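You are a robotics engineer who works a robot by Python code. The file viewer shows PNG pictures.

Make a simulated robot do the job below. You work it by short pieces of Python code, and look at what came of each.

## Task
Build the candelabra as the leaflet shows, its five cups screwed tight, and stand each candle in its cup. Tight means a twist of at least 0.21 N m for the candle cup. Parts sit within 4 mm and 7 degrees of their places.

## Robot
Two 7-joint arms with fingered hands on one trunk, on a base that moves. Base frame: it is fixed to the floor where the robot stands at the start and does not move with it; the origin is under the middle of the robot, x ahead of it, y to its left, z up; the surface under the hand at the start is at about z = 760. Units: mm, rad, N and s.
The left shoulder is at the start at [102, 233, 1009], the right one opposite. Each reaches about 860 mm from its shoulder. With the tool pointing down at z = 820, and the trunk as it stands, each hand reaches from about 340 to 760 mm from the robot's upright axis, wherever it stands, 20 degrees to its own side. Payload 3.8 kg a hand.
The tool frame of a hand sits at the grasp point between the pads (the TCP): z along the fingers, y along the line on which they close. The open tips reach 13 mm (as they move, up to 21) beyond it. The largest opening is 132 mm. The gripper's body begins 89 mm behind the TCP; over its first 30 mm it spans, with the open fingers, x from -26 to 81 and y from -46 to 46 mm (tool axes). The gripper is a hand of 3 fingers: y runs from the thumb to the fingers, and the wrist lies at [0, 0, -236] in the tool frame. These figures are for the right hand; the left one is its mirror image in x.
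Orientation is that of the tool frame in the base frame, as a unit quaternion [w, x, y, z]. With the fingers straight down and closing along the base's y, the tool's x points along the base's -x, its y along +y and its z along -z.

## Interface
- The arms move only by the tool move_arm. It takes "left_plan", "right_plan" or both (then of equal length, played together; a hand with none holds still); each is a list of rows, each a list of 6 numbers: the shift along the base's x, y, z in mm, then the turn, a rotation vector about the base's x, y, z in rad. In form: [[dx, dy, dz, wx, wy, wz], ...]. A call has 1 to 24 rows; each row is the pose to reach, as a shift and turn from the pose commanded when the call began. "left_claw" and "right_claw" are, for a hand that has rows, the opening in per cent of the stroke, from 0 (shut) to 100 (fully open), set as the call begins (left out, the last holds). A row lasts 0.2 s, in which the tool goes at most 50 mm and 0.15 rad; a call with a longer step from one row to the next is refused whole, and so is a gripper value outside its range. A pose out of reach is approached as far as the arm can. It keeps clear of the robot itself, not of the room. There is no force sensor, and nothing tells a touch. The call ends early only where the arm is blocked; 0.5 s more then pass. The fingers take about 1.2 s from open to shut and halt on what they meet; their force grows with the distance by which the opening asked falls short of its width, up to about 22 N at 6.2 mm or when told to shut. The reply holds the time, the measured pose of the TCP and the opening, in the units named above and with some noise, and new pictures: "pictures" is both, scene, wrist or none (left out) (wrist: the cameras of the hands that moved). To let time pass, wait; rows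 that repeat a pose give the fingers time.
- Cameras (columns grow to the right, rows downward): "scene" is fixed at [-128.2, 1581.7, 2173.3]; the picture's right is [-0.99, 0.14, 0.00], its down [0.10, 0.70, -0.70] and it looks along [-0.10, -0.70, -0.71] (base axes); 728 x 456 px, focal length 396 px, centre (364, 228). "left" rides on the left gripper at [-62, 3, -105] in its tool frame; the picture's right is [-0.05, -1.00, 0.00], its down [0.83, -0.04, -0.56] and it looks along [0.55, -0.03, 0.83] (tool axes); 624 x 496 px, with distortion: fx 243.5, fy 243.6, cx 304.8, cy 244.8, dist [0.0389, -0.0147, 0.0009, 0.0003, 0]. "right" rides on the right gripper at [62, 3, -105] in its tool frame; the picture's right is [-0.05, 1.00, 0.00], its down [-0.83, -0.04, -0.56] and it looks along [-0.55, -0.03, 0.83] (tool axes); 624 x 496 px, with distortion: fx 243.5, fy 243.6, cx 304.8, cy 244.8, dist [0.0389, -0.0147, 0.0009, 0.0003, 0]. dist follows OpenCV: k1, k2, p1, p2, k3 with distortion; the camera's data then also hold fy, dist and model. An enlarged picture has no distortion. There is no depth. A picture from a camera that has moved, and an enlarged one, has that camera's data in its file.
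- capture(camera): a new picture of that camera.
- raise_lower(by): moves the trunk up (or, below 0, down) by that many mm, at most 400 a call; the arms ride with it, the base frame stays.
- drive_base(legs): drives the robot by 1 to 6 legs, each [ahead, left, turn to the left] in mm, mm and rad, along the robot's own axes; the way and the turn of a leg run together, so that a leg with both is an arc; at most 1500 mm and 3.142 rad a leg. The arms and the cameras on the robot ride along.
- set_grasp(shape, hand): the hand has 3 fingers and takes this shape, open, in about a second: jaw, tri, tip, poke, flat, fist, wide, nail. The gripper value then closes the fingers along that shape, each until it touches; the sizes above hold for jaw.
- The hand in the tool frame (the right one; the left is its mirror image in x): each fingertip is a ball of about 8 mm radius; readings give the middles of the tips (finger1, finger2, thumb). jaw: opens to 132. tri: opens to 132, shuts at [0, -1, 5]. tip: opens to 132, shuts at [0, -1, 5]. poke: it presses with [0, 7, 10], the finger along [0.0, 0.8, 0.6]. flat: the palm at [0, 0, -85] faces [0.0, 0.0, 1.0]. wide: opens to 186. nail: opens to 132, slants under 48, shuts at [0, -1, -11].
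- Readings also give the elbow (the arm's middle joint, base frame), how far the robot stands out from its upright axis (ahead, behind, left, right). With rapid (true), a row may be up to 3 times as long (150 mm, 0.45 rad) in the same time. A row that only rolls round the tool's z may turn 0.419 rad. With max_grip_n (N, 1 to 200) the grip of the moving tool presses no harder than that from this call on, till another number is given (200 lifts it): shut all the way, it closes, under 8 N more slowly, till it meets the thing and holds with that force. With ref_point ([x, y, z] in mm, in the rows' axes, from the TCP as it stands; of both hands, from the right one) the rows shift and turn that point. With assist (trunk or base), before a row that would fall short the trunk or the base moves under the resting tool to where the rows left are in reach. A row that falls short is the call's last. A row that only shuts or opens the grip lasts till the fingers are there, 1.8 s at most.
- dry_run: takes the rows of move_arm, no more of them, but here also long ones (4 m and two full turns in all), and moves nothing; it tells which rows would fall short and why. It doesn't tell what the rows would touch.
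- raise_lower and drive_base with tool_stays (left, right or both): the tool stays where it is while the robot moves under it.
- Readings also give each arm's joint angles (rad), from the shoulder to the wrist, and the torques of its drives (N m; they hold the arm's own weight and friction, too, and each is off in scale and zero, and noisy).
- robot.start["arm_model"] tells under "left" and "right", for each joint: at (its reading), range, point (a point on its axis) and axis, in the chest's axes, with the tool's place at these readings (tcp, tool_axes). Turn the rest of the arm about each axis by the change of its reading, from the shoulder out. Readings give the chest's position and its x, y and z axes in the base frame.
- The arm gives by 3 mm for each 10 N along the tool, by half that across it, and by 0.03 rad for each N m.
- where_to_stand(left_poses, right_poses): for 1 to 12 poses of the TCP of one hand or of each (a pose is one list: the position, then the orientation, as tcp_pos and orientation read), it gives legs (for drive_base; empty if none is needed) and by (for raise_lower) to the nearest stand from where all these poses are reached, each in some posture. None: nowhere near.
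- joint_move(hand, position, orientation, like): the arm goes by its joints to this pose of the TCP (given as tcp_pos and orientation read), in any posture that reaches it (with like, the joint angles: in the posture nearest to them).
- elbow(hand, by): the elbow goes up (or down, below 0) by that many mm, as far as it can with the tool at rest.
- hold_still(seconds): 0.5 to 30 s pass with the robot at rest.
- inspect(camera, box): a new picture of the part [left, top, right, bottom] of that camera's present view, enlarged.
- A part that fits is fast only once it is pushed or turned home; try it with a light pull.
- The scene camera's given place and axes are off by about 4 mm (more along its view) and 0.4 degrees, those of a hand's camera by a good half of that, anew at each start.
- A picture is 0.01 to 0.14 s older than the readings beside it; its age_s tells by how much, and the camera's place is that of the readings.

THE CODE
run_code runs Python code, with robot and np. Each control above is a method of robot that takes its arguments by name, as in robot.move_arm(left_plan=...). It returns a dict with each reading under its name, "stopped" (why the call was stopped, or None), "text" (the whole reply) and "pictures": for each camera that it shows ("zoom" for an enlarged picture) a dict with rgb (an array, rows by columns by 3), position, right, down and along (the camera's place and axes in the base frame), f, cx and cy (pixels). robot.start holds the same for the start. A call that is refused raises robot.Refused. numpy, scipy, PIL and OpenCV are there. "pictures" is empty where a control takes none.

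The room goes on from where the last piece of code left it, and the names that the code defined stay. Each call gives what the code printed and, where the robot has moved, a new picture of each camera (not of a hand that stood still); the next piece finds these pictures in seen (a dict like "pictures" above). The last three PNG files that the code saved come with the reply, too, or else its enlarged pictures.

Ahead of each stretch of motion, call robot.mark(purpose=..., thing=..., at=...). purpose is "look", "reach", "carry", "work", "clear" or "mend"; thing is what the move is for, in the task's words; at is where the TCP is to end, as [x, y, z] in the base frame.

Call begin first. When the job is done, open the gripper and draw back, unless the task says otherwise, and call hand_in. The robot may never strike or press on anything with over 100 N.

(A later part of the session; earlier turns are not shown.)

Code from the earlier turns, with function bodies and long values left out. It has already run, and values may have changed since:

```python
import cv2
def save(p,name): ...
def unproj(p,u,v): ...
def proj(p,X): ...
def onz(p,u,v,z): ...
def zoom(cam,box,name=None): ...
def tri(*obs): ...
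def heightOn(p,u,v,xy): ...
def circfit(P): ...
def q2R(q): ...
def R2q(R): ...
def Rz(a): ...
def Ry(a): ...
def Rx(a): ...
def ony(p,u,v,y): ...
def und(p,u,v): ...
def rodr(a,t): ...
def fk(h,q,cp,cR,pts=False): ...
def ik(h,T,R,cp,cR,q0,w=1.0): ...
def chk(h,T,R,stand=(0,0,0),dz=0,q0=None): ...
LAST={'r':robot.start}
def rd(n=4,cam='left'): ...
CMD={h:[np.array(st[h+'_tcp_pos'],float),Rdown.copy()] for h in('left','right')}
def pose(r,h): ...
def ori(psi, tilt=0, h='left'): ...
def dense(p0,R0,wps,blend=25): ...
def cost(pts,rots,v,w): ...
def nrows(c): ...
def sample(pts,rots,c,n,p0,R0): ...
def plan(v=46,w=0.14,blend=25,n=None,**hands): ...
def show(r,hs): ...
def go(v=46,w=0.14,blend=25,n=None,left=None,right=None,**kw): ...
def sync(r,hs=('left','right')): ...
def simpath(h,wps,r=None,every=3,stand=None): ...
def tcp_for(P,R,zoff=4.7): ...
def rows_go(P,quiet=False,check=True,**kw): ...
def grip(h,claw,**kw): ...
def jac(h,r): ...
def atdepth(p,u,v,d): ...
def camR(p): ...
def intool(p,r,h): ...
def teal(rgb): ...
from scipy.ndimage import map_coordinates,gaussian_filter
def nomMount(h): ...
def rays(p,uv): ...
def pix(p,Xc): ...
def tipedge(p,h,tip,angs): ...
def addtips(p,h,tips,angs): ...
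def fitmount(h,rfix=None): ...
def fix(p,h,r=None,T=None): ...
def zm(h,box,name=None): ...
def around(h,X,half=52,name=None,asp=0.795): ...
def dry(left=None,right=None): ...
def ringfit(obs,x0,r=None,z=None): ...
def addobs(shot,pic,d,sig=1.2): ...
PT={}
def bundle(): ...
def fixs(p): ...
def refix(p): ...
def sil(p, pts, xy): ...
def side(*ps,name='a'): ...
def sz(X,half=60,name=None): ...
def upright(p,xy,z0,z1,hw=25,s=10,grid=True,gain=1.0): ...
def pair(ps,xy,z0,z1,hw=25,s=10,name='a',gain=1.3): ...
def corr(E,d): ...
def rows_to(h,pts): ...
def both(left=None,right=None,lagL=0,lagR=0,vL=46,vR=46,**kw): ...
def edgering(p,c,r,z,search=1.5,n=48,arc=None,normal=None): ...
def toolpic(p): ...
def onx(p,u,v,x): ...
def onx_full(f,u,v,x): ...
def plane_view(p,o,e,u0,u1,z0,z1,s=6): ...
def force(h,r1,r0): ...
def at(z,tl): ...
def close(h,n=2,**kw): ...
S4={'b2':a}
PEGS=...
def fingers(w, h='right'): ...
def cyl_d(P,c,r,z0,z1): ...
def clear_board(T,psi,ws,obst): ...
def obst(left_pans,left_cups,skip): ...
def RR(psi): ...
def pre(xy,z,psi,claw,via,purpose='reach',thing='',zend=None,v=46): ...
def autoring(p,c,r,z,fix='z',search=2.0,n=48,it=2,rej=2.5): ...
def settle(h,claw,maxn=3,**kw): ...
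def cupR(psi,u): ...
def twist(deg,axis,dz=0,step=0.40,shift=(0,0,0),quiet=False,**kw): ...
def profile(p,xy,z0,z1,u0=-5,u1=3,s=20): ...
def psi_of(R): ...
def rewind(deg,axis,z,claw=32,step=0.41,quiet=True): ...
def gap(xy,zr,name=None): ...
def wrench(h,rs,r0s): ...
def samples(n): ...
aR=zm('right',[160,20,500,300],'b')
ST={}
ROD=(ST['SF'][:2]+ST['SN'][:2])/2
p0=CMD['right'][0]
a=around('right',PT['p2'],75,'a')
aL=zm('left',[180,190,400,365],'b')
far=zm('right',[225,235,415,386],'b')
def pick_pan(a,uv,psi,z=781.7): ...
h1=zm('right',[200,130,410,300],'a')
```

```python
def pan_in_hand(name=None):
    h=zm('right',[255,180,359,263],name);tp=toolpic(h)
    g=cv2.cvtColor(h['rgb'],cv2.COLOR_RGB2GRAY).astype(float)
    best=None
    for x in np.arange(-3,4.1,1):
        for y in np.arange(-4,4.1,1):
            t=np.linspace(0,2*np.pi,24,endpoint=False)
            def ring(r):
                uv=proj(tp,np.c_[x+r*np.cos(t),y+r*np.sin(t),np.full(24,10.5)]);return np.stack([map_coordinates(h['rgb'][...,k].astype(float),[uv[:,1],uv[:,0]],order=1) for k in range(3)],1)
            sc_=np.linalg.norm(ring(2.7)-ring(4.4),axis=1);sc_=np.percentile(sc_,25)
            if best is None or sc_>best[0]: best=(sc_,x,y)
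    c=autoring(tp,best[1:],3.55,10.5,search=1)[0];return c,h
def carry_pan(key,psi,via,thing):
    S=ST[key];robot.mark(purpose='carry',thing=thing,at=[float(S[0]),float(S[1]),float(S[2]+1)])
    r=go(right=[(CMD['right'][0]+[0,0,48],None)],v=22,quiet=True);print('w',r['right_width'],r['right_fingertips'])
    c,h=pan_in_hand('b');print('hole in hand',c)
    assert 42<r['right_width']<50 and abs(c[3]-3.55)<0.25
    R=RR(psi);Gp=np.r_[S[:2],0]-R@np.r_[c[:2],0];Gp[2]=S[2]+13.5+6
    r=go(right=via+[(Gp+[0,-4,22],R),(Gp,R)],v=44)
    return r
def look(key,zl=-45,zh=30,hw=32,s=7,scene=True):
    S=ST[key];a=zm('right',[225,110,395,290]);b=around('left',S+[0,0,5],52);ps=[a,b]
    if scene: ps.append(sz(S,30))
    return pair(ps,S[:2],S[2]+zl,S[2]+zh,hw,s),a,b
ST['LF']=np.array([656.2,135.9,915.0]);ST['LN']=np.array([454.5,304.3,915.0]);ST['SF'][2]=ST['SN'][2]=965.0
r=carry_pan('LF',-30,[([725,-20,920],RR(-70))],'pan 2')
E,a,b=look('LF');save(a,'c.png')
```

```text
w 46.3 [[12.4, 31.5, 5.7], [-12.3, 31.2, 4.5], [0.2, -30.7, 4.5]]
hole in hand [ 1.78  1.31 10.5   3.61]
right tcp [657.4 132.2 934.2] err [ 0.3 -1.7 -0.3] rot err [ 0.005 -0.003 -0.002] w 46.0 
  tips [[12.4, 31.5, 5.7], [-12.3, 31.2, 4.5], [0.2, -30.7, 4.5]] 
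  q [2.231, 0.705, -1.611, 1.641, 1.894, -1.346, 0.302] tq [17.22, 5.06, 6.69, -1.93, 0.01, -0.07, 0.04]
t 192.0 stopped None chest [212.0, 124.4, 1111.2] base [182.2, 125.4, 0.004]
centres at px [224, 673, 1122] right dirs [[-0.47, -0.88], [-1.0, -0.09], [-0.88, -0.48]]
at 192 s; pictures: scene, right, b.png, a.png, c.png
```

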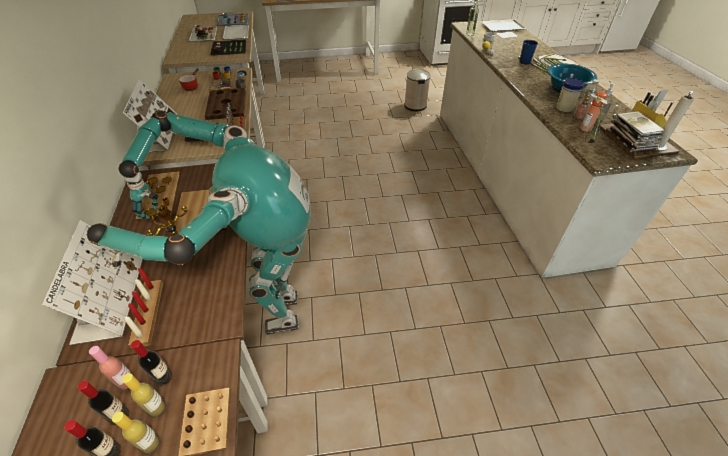

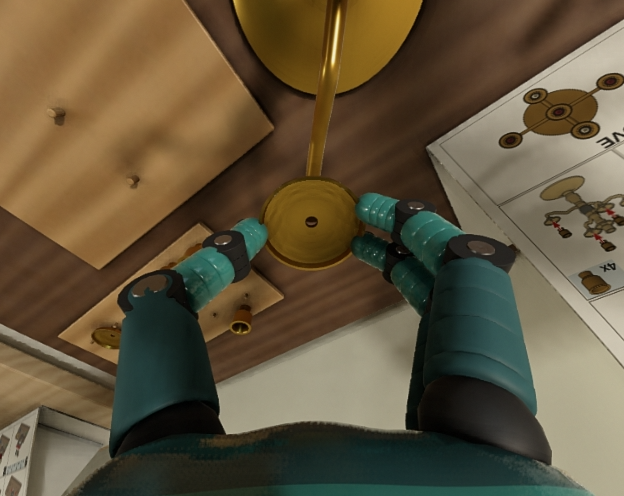

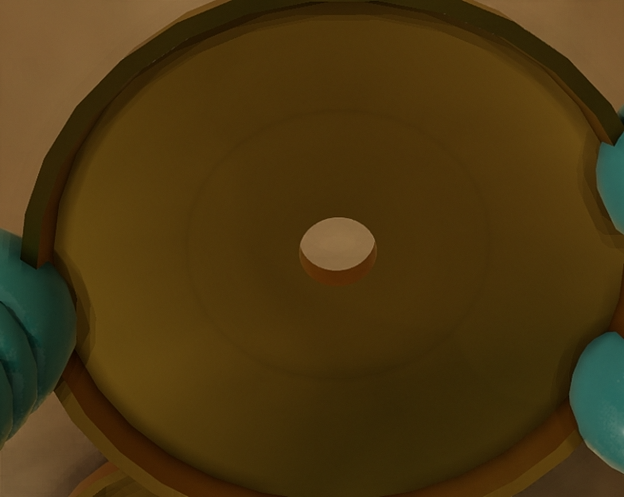

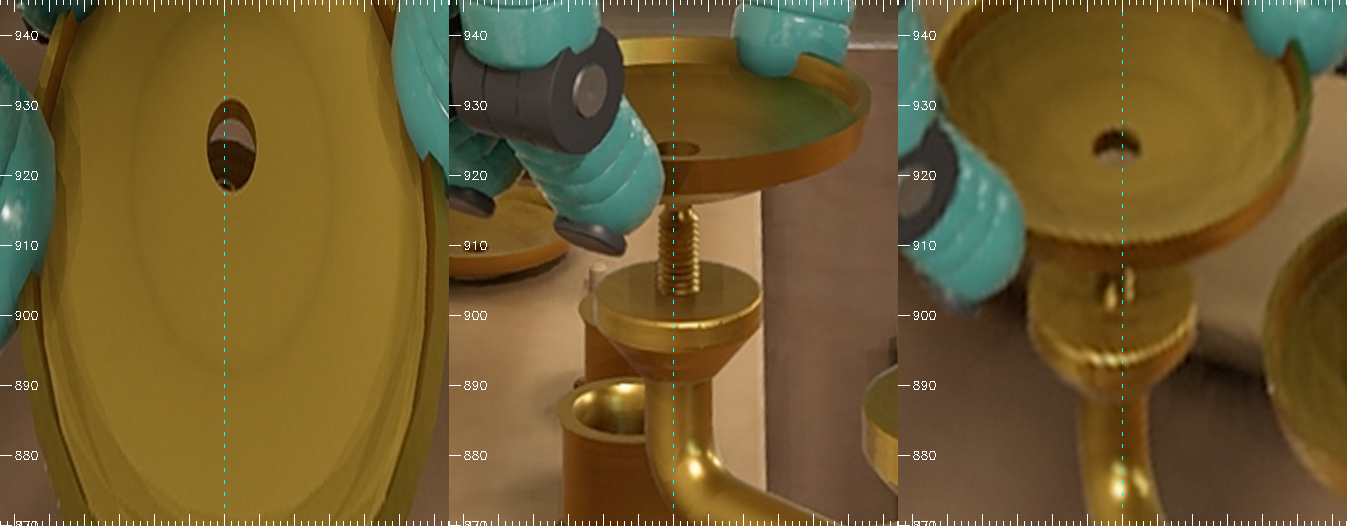

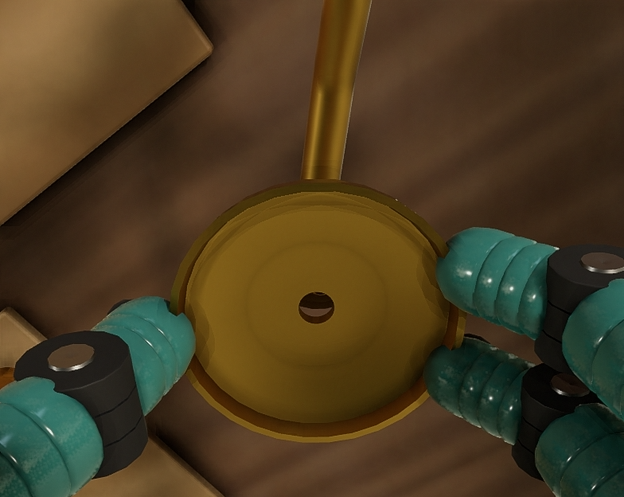

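```python
def pan_stage(dxy,dz,key):
    tq=LAST['r'];p0=CMD['right'][0]+[*dxy,0]
    r=rows_go(rows_to('right',[p0-[0,0,d] for d in (dz*0.1,dz*0.45,dz*0.75,dz)]))
    print(force('right',r,tq))
    a=zm('right',[255,180,359,263]);b=around('left',ST[key],52)
    im=upright(b,ST[key][:2],ST[key][2]-35,ST[key][2]+27,32,8,gain=1.3)[0]
    save(np.hstack([a['rgb'],im[:497]]),'a.png');return r
r=pan_stage([-0.45,1.15],10,'LF')
```

```text
right tcp [655.7 135.3 923.4] err [-0.9  0.3 -1.1] rot err [ 0.005 -0.003 -0.002] w 46.0 
  tips [[12.4, 31.5, 5.7], [-12.3, 31.2, 4.5], [0.2, -30.7, 4.5]] 
  q [2.215, 0.696, -1.616, 1.646, 1.876, -1.332, 0.314] tq [17.14, 4.26, 6.06, -1.37, 0.01, 0.16, 0.03]
t 193.2 stopped None chest [212.2, 124.6, 1111.2] base [182.3, 125.4, 0.004]
[ 0.1  1.  -1.7]
at 193 s; pictures: scene, right, a.png
```

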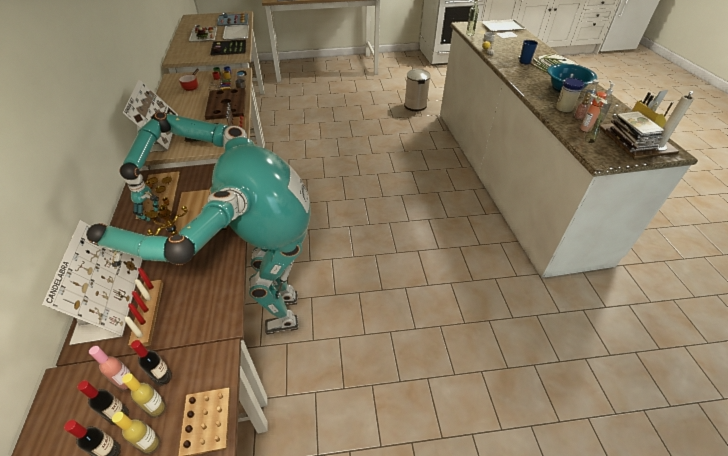

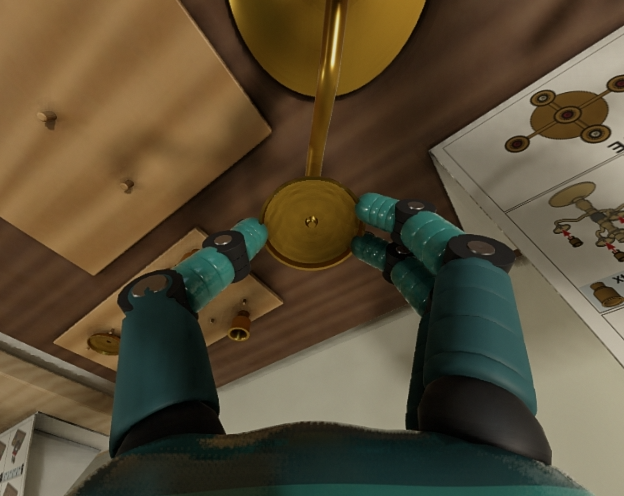

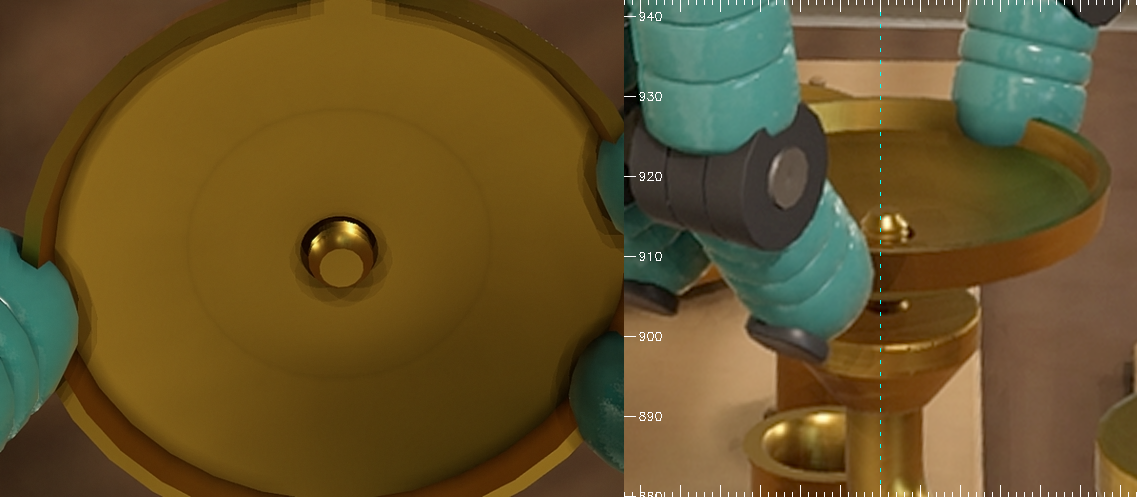

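```python
def pan_release(dz,thing):
    tq=LAST['r'];r=go(right=[(CMD['right'][0]-[0,0,dz],None)],v=5,quiet=True);print(force('right',r,tq))
    robot.mark(purpose='clear',thing=thing,at=(CMD['right'][0]+[0,0,40]).tolist())
    return grip('right',50)
r=pan_release(6.5,'pan 2')
b=around('left',ST['LF'],52);pair([b],ST['LF'][:2],880,945,32,8)
print('p3',autoring(far,onz(far,218,171,771),3.55,771,search=1)[0],'p4',onz(far,232,361,771),'cE',onz(far,502,313,805))
pg=[onz(far,u,v,777)[:2].round(1) for u,v in [(52,143),(388,61),(159,320),(236,449)]];print(pg,np.round(PEGS))
```

```text
[-0.1 -0.1 -1.5]
right tcp [656.5 134.4 917.6] err [-0.1 -0.6 -0.4] rot err [ 0.005 -0.003 -0.002] w 65.1 
  tips [[12.0, 40.8, 4.7], [-12.4, 39.0, 4.7], [0.5, -41.7, 3.8]] 
  q [2.204, 0.693, -1.62, 1.648, 1.866, -1.323, 0.318] tq [16.22, 4.6, 5.77, -2.08, 0.07, 0.01, 0.01]
t 195.2 stopped None chest [212.1, 124.6, 1111.2] base [182.3, 125.4, 0.004]
centres at px [256] right dirs [[-1.0, -0.09]]
p3 [ 742.9  -230.25  771.      3.57] p4 [ 726.15353982 -310.88075637  771.        ] cE [ 805.81723973 -258.10503632  805.        ]
[array([ 707.9, -206.7]), array([ 790.9, -200.8]), array([ 712.8, -278.1]), array([ 717.5, -350.8])] [[ 708. -209.]
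 [ 703. -137.]
 [ 792. -203.]
 [ 787. -130.]
 [ 781.  -59.]
 [ 698.  -66.]
 [ 718. -353.]
 [ 713. -281.]
 [ 797. -275.]
 [ 802. -347.]]
at 195 s; pictures: scene, right, a.png
```

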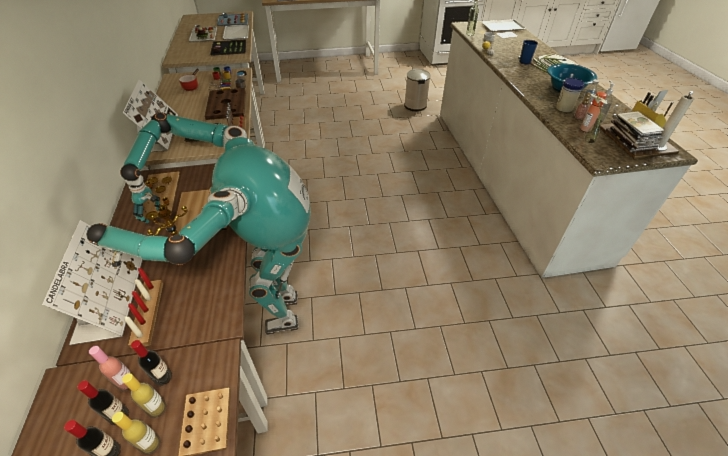

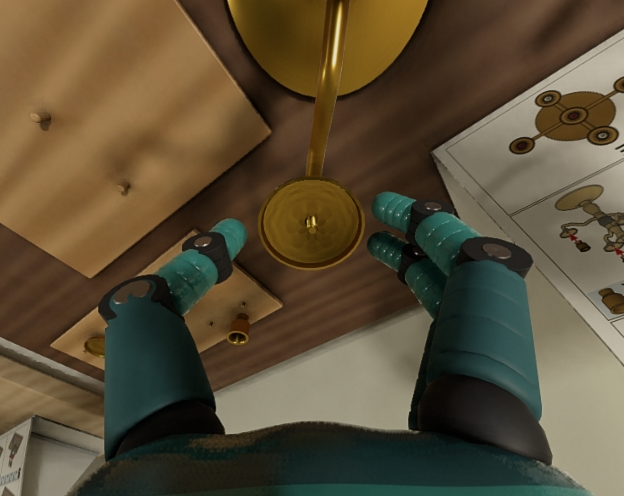

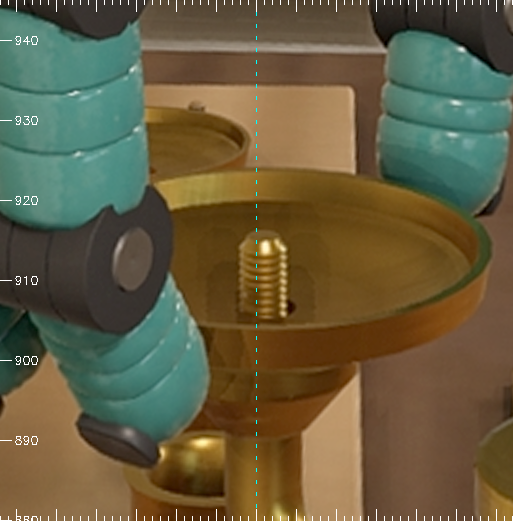

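```python
PEGS[0],PEGS[2],PEGS[7],PEGS[6]=pg[0],pg[1],pg[2],pg[3]
PEGS[8]=PEGS[8]+[0,2.2];PEGS[9]=PEGS[9]+[0,2.2]
PT['p3'][:2]=[743.3,-230.2];PT['p4'][:2]=[726.8,-310.3];PT['p5'][:2]=[802.3,-313.0]
def obst(left_pans,left_cups,skip):
    return [(p,2.5,766,778) for p in PEGS]+[(PT[k],16,766,805) for k in left_cups if k!=skip]+[(PT[k],28,766,779.5) for k in left_pans if k!=skip]
def bestpsi(k,lp,lc,z=781.7,ws=(47,65),rng=range(-150,151,3)):
    v=np.array([clear_board(np.r_[PT[k][:2],z],ps,ws,obst(lp,lc,k)) for ps in rng]);rg=list(rng)
    return [(rg[i],round(v[i],1)) for i in range(1,len(v)-1) if v[i]>=v[i-1] and v[i]>v[i+1] and v[i]>1.5]
lc=['cA','cB','cD','cE']
print('p3',bestpsi('p3',['p3','p4','p5'],lc));print('p4',bestpsi('p4',['p4','p5'],lc));print('p5',bestpsi('p5',['p5'],lc));print('p4 last',bestpsi('p4',['p4'],lc),'p5 before',bestpsi('p5',['p4','p5'],lc))
```

```text
p3 [(-57, np.float64(5.8)), (-27, np.float64(3.7)), (9, np.float64(7.0)), (105, np.float64(8.4)), (126, np.float64(2.6)), (138, np.float64(2.5))]
p4 [(-132, np.float64(3.0)), (-42, np.float64(9.5)), (66, np.float64(2.4)), (120, np.float64(8.0))]
p5 [(-90, np.float64(27.1)), (90, np.float64(26.8))]
p4 last [(-93, np.float64(23.6)), (-57, np.float64(16.0)), (99, np.float64(20.4))] p5 before [(-126, np.float64(8.5)), (-60, np.float64(8.5)), (48, np.float64(3.0)), (132, np.float64(4.9))]
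at 195 s; pictures: none, as the robot has not moved
```

```python
p0=CMD['right'][0]
r=pre(PT['p3'],818,9,50,[(p0+[0,0,38],None),([700,-40,935],RR(-10))],thing='pan 3',zend=781)
a=around('right',PT['p3'],75,'a');print(a['T']-CMD['right'][0],proj(a,PT['p3']))
```

```text
right tcp [ 743.4 -229.9  816.1] err [ 0.1  0.3 -1.9] rot err [ 0.002  0.    -0.001] w 65.2 
  tips [[12.0, 40.8, 4.7], [-11.8, 41.1, 4.5], [0.5, -41.7, 3.8]] 
  q [1.796, 1.299, -1.651, 1.452, 1.763, -1.21, -1.222] tq [14.59, 5.99, 5.97, -1.13, 0.14, -0.14, -0.03]
t 198.1 stopped None chest [212.9, 125.7, 1111.8] base [182.3, 125.4, 0.004]
[-0.77625111  0.3184991  -1.55538682] [310.49465297 248.67291543]
at 198 s; pictures: scene, right, a.png
```

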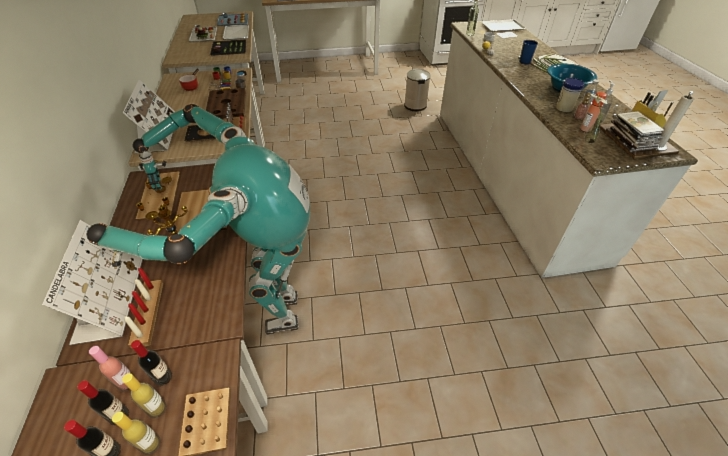

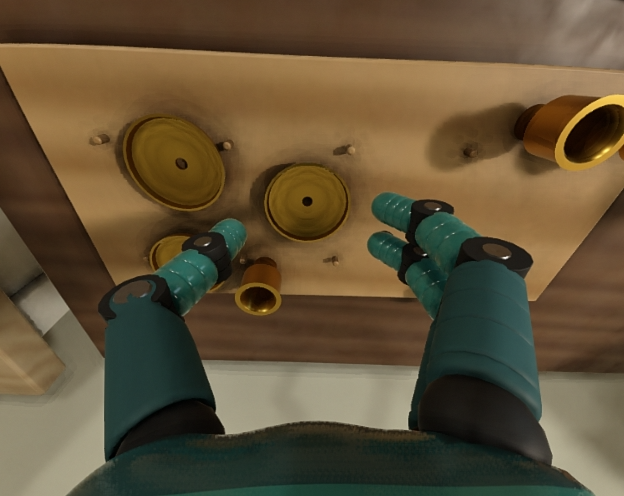

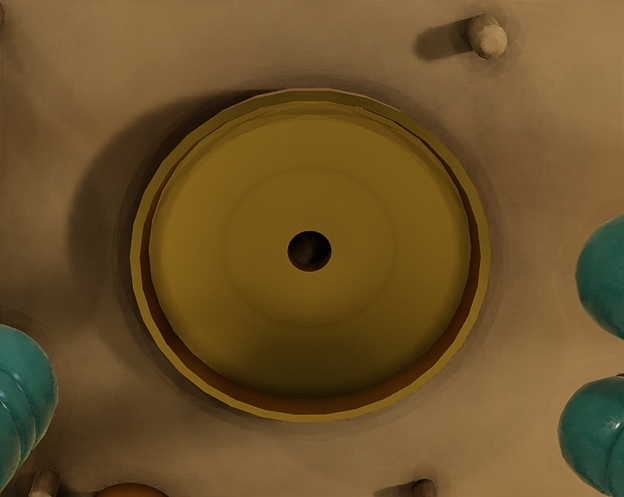

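```python
r=pick_pan(a,(309.5,251),9,z=781.0)
r=carry_pan('SN',22,[([640,-40,960],RR(15)),([530,110,1010],RR(21))],'pan 3')
E,a,b=look('SN');save(a,'c.png')
```

```text
hole [ 743.84 -230.36  771.      3.56]
right tcp [ 745.2 -230.   783.3] err [0.8 0.  1.1] rot err [ 0.004  0.    -0.001] w 46.1 
  tips [[12.5, 31.8, 4.9], [-12.1, 30.6, 5.2], [0.4, -32.4, 3.7]] 
  q [1.731, 1.258, -1.649, 1.414, 1.742, -1.154, -1.229] tq [14.54, 5.83, 5.31, -1.46, 0.04, -0.02, -0.07]
t 200.9 stopped None chest [213.0, 125.9, 1111.9] base [182.3, 125.4, 0.004]
w 45.7 [[12.5, 31.8, 4.9], [-12.1, 30.6, 5.2], [0.4, -32.4, 3.7]]
hole in hand [ 1.08  0.39 10.5   3.57]
right tcp [498.1 151.3 983.6] err [ 0.6  0.6 -0.9] rot err [ 0.006 -0.001 -0.004] w 45.5 
  tips [[12.5, 31.8, 4.9], [-11.8, 30.0, 5.2], [0.4, -32.4, 3.7]] 
  q [2.372, 0.717, -1.454, 2.089, 1.981, -1.347, -0.124] tq [13.22, 4.57, 5.62, -2.32, 0.1, 0.17, -0.07]
t 205.1 stopped None chest [213.4, 125.8, 1111.4] base [182.4, 125.4, 0.004]
centres at px [224, 673, 1122] right dirs [[0.37, -0.93], [-0.96, 0.29], [-0.92, -0.4]]
at 205 s; pictures: scene, right, b.png, a.png, c.png
```

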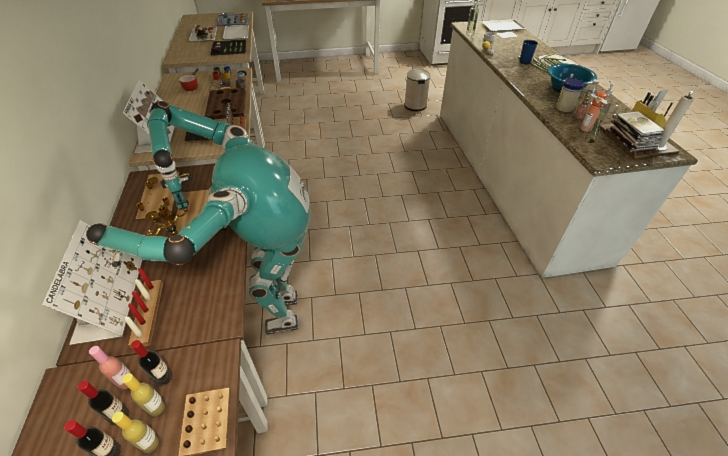

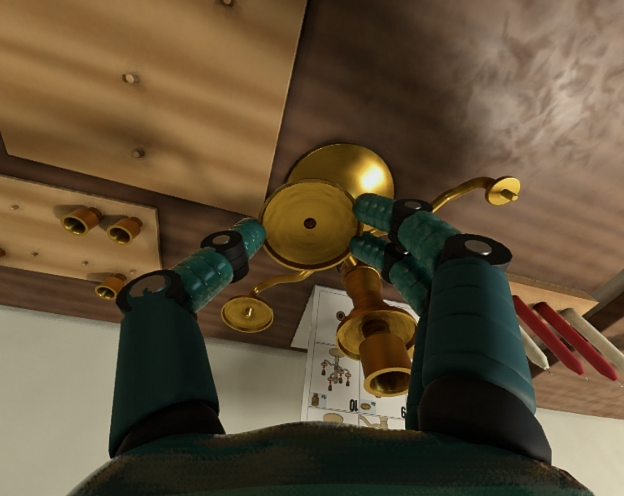

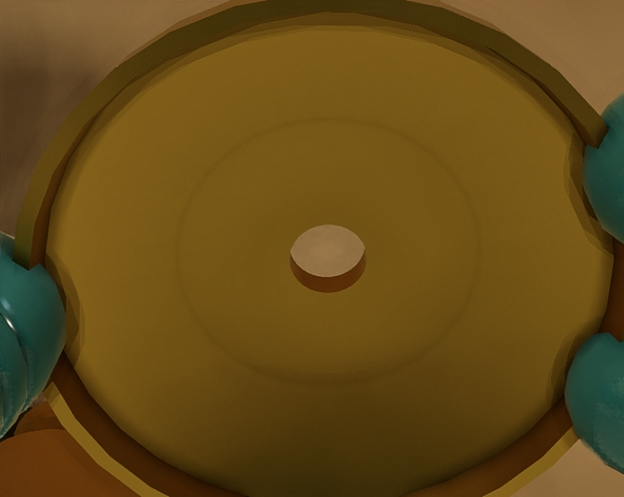

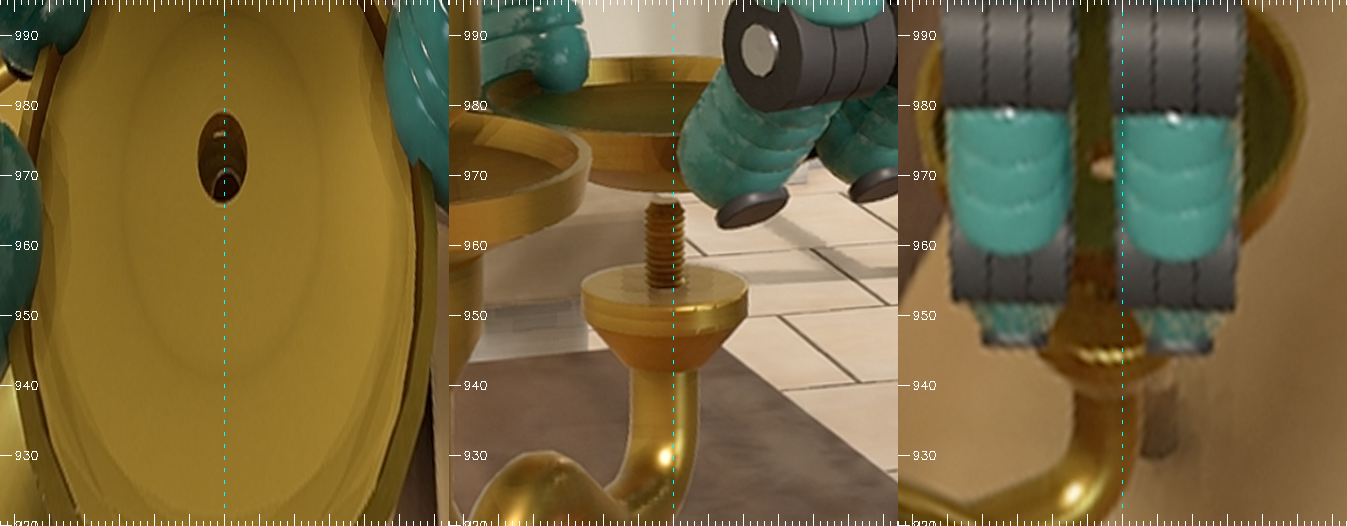

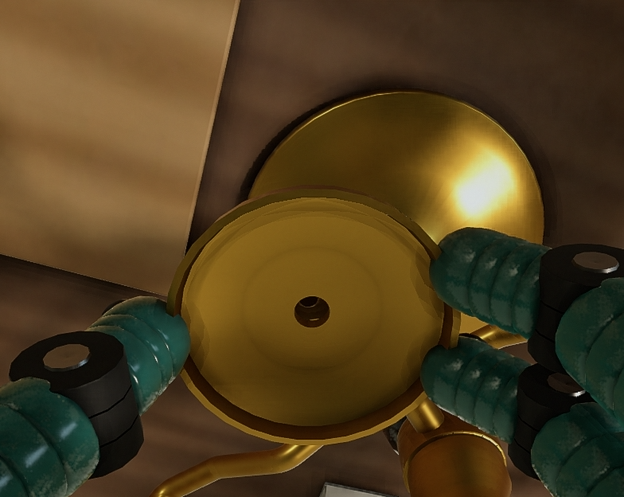

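```python
r=pan_stage([1.3,-0.1],8.5,'SN')
```

```text
right tcp [498.1 150.3 976.5] err [-0.7 -0.3  0.5] rot err [ 0.006  0.001 -0.004] w 45.5 
  tips [[12.5, 31.8, 4.9], [-11.8, 30.0, 5.2], [0.4, -32.4, 3.7]] 
  q [2.358, 0.714, -1.464, 2.094, 1.962, -1.337, -0.119] tq [13.48, 3.79, 4.58, -2.08, 0.0, 0.13, 0.0]
t 206.0 stopped None chest [213.2, 125.9, 1111.4] base [182.3, 125.4, 0.004]
[ 0.4 -0.  -2.1]
at 206 s; pictures: scene, right, a.png
```

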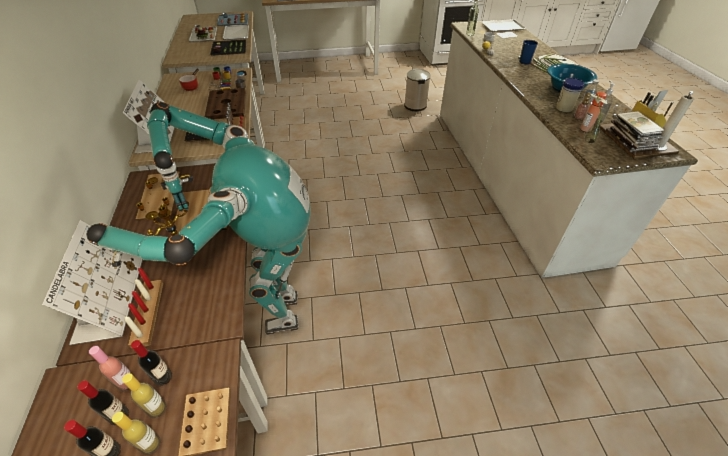

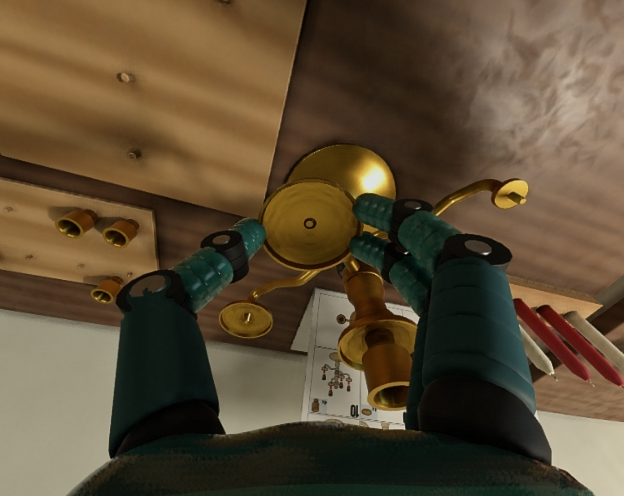

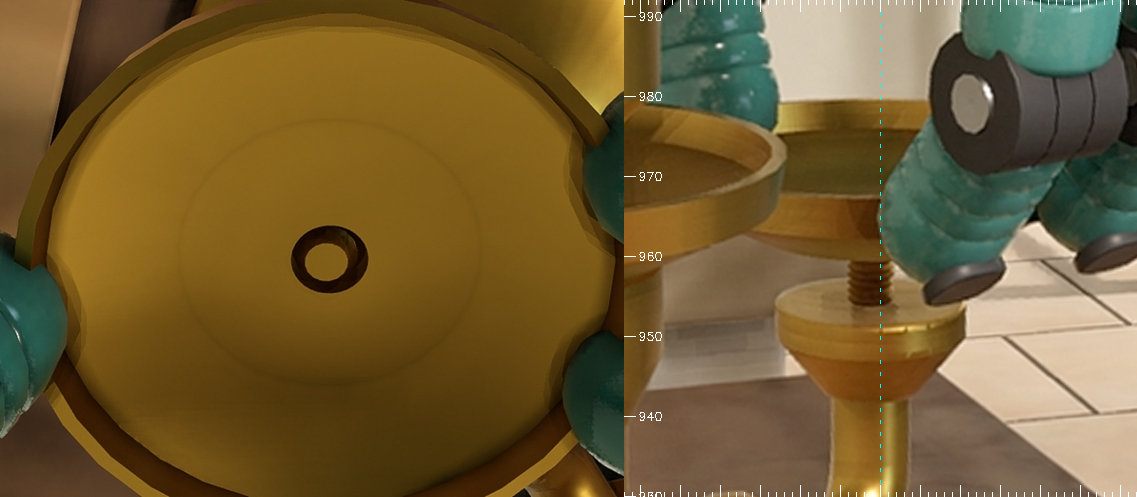

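```python
r=pan_release(8.8,'pan 3')
b=around('left',ST['SN'],52);a=zm('right',[225,110,395,290])
pair([a,b],ST['SN'][:2],930,1000,34,7)
```

```text
[-0.7 -0.5  0.4]
right tcp [498.5 149.4 966.6] err [-0.3 -1.2 -0.6] rot err [ 0.006 -0.001 -0.004] w 65.2 
  tips [[11.6, 41.6, 5.3], [-11.6, 39.7, 5.3], [0.3, -42.0, 3.9]] 
  q [2.344, 0.707, -1.477, 2.101, 1.937, -1.323, -0.11] tq [12.62, 3.72, 5.12, -2.51, 0.1, -0.02, -0.07]
t 208.0 stopped None chest [213.2, 125.9, 1111.4] base [182.3, 125.4, 0.004]
centres at px [238, 715] right dirs [[0.39, -0.92], [-0.96, 0.29]]
at 208 s; pictures: scene, right, a.png
```

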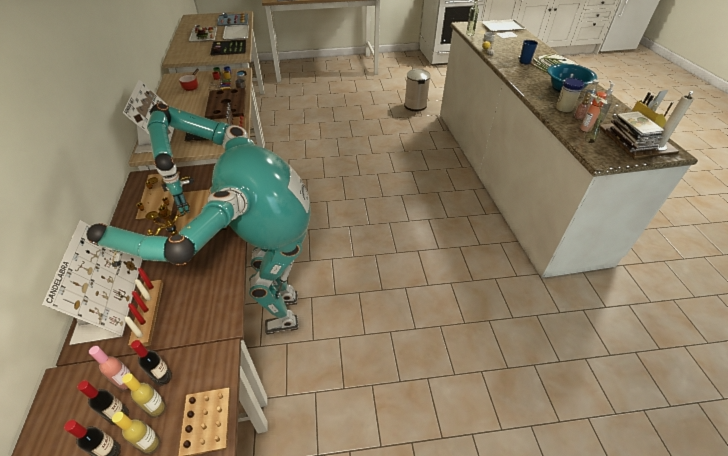

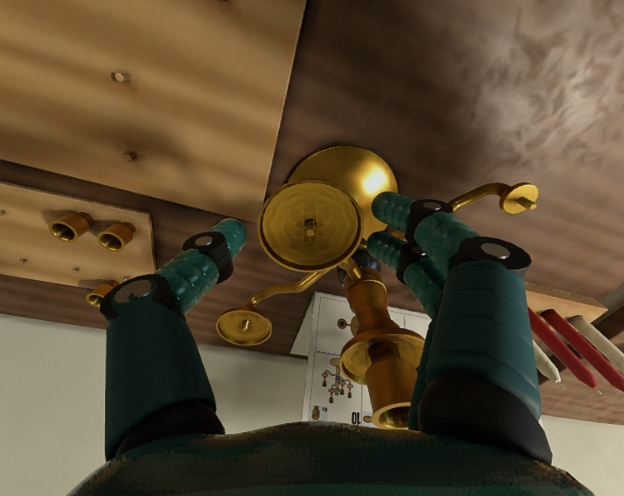

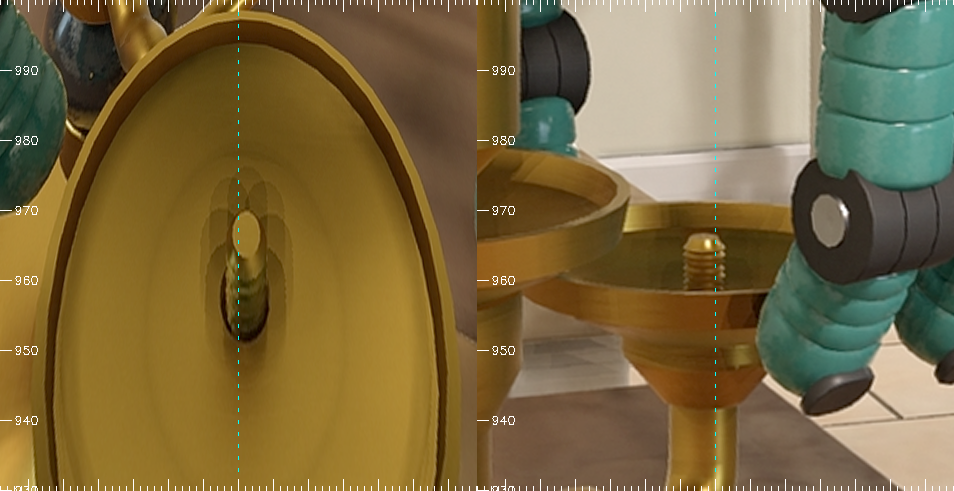

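```python
ST['SN'][:2]=[497.9,150.3]
print(bestpsi('p4',['p4','p5'],['cA','cB','cD','cE']))
p0=CMD['right'][0]
r=pre(PT['p4'],818,-42,50,[(p0+[0,0,42],None),(p0+[25,-70,46],RR(12))],thing='pan 4',zend=781.3)
a=zm('right',[225,130,395,265],'a')
print(proj(a,np.r_[PT['p4'][:2],771]))
```

```text
[(-132, np.float64(3.0)), (-42, np.float64(9.5)), (66, np.float64(2.4)), (120, np.float64(8.0))]
right tcp [ 728.1 -310.5  818.5] err [ 1.3 -0.2  0.5] rot err [-0.004 -0.005 -0.003] w 65.8 
  tips [[11.6, 41.6, 5.3], [-11.6, 39.7, 5.3], [0.3, -42.0, 3.9]] 
  q [1.796, 1.421, -1.723, 1.4, 1.827, -1.176, -0.527] tq [13.84, 6.06, 5.31, -1.42, -0.05, 0.08, 0.09]
t 211.5 stopped None chest [213.1, 125.9, 1111.6] base [182.3, 125.4, 0.004]
[301.66599311 247.22375303]
at 211 s; pictures: scene, right, a.png
```

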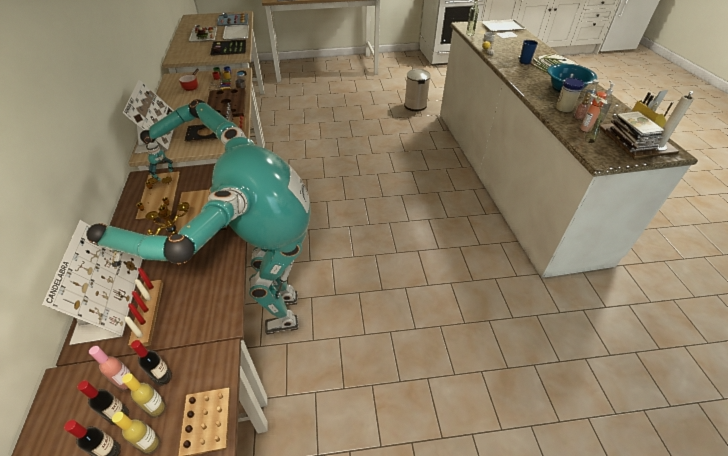

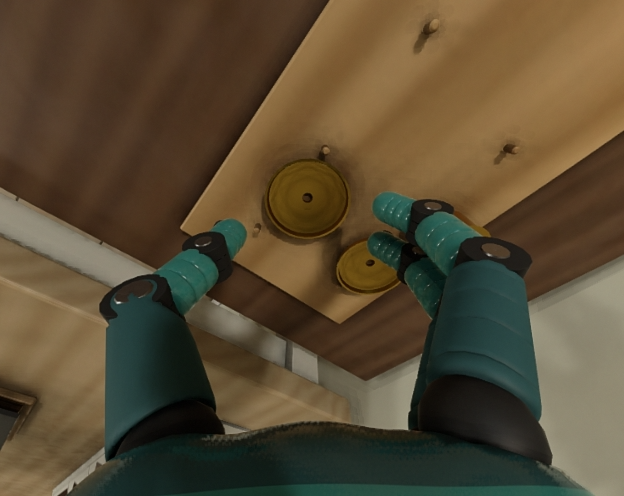

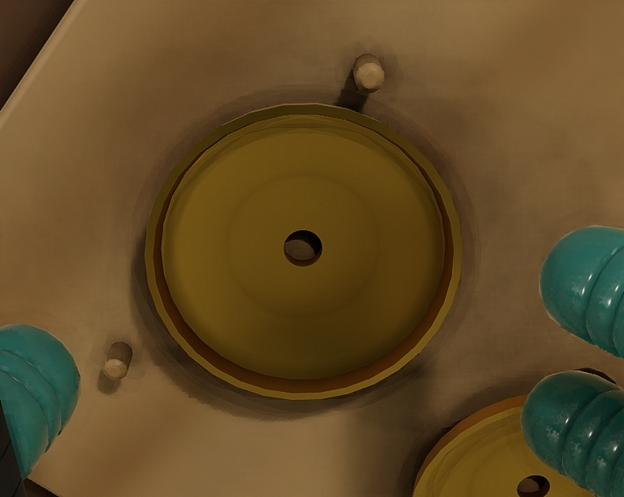

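```python
print(onz(a,369,74,777.5),onz(a,116,367,777.5),onz(a,533,487,771))
PEGS[6]=onz(a,116,367,777.5)[:2];PEGS[7]=onz(a,369,74,777.5)[:2]
c=autoring(a,onz(a,302,248,771),3.55,771,search=1)[0];PT['p4'][:2]=c[:2];print(c)
cl=clear_board(np.r_[c[:2],781.3],-42,(47,65),obst(['p4','p5'],['cE'],'p4'));print(cl)
if cl>3:
    r=pick_pan(a,(302,248),-42,z=781.3)
```

```text
[ 711.45838876 -280.10960947  777.5       ] [ 716.96708148 -351.02728372  777.5       ] [ 803.01225157 -313.99161548  771.        ]
[ 727.02 -310.32  771.      3.58]
9.073641192636854
hole [ 727.02 -310.32  771.      3.58]
right tcp [ 726.9 -310.1  782.4] err [ 0.2 -0.1  1.5] rot err [-0.001 -0.008 -0.002] w 47.5 
  tips [[12.4, 31.6, 5.2], [-11.8, 30.2, 4.6], [0.0, -33.1, 3.5]] 
  q [1.721, 1.384, -1.721, 1.372, 1.813, -1.105, -0.531] tq [11.59, 6.53, 4.31, -1.35, 0.12, 0.0, -0.1]
t 214.0 stopped None chest [212.9, 126.0, 1111.6] base [182.3, 125.4, 0.004]
at 214 s; pictures: scene, right
```

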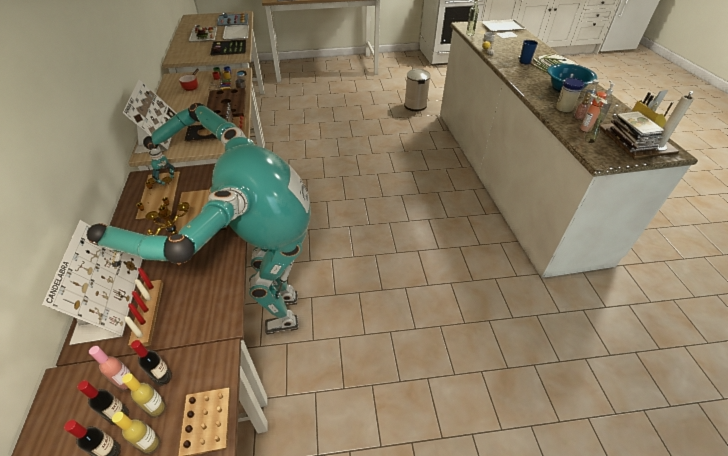

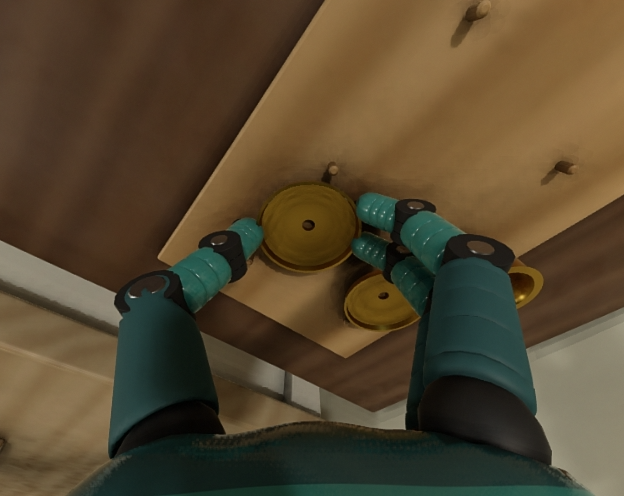

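```python
r=carry_pan('LN',-30,[([660,-200,930],RR(-40)),([462,105,1002],RR(-32)),([446,240,992],RR(-30))],'pan 4')
E,a,b=look('LN')
```

```text
w 46.5 [[12.4, 31.6, 5.2], [-11.8, 30.2, 4.6], [0.2, -31.2, 4.0]]
hole in hand [-0.44  0.07 10.5   3.56]
right tcp [454.8 303.  933.9] err [ 0.7 -1.5 -0.6] rot err [-0.003 -0.003 -0.002] w 45.5 
  tips [[11.9, 31.2, 5.3], [-11.8, 30.2, 4.6], [0.3, -30.4, 4.1]] 
  q [2.461, 0.197, -1.525, 1.684, 1.981, -1.246, 0.871] tq [12.01, 7.83, 5.8, -1.97, 0.02, 0.14, -0.02]
t 219.5 stopped None chest [212.5, 125.4, 1110.8] base [182.3, 125.4, 0.004]
centres at px [224, 673, 1122] right dirs [[-0.49, -0.87], [-0.83, 0.56], [-0.91, -0.42]]
at 219 s; pictures: scene, right, b.png, a.png
```

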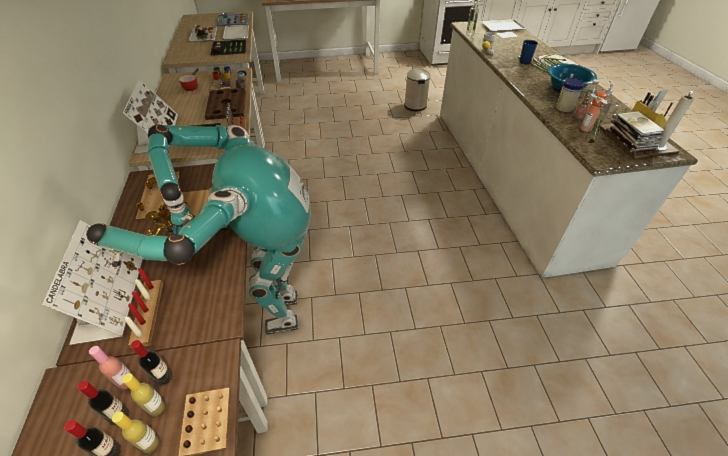

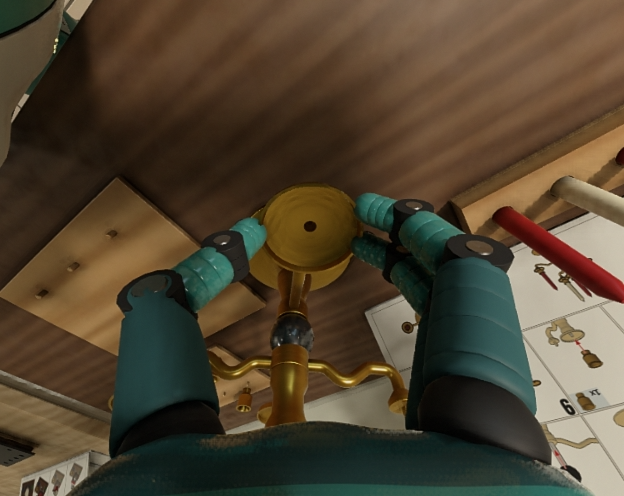

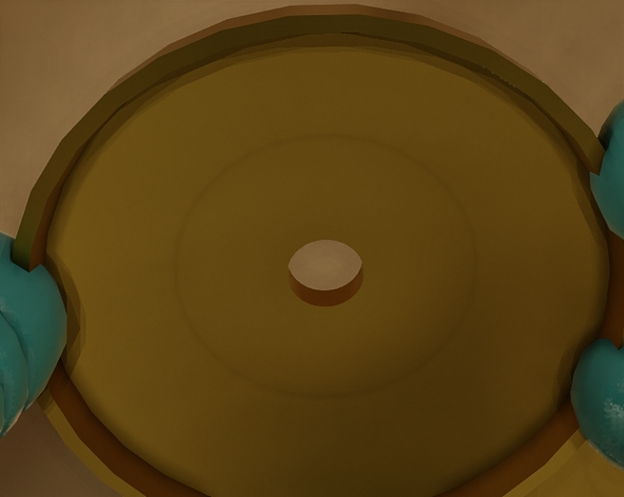

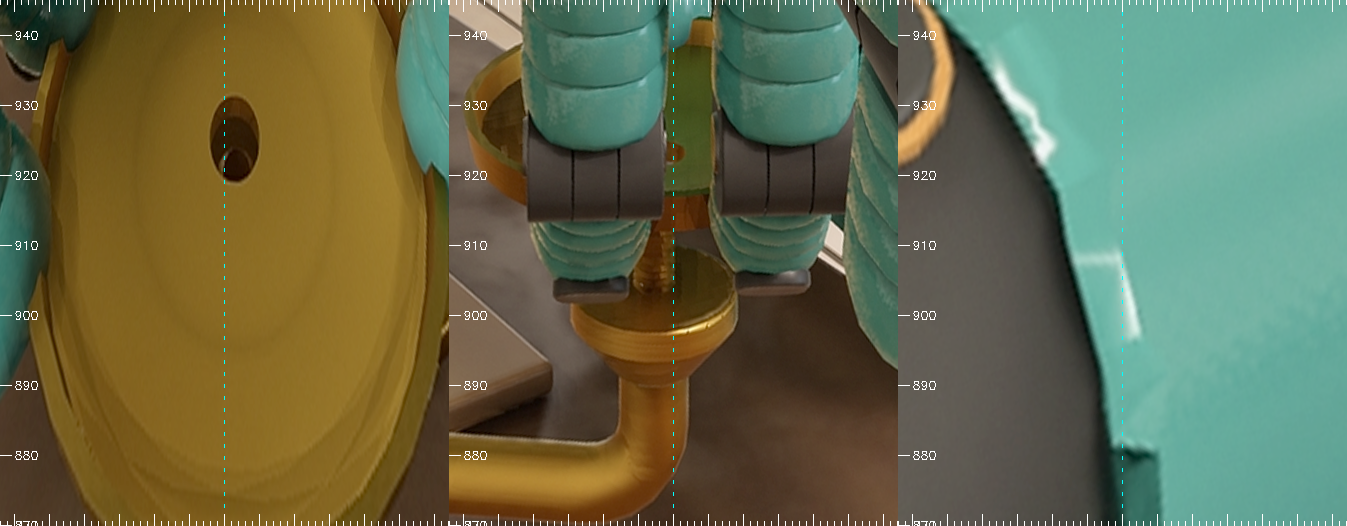

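```python
a=zm('right',[275,198,345,254]);b=around('left',ST['LN']+[0,0,3],40)
E=pair([a,b],ST['LN'][:2],890,940,16,14)
print(autoring(a,onz(a,*proj(a,[455,303,923.4]),923.4),3.55,923.4,search=1.5))
```

```text
centres at px [224, 673] right dirs [[-0.49, -0.87], [-0.83, 0.56]]
(array([454.89, 302.46, 923.4 ,   3.62]), 47)
at 219 s; pictures: a.png
```

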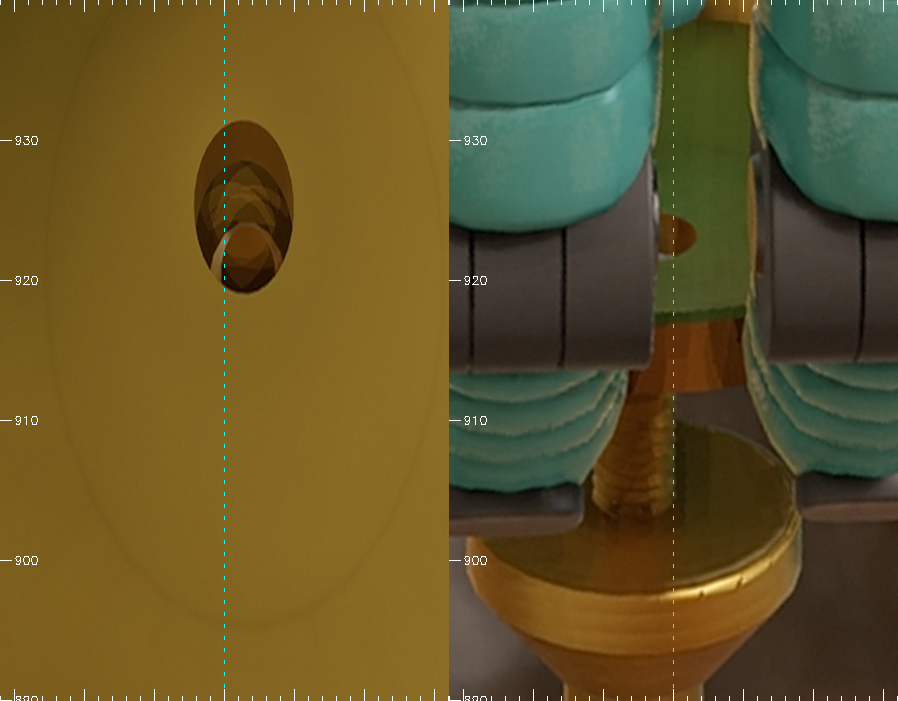

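```python
ST['LN'][:2]+=corr(E,[1.6,-2.9])[:2];print(ST['LN'])
r=pan_stage(corr(E,[0.2,-1.1])[:2],9.5,'LN')
```

```text
[456.13977208 301.53467768 915.        ]
right tcp [455.6 302.3 924.7] err [ 0.7 -1.4 -0.3] rot err [-0.002 -0.001 -0.002] w 45.5 
  tips [[11.9, 31.2, 5.3], [-11.8, 30.2, 4.6], [0.3, -30.4, 4.1]] 
  q [2.447, 0.19, -1.538, 1.688, 1.963, -1.232, 0.876] tq [12.65, 6.71, 6.08, -1.99, -0.03, 0.07, 0.01]
t 220.5 stopped None chest [212.5, 125.5, 1110.8] base [182.3, 125.4, 0.004]
[ 0.1 -0.1 -0. ]
at 221 s; pictures: scene, right, a.png
```

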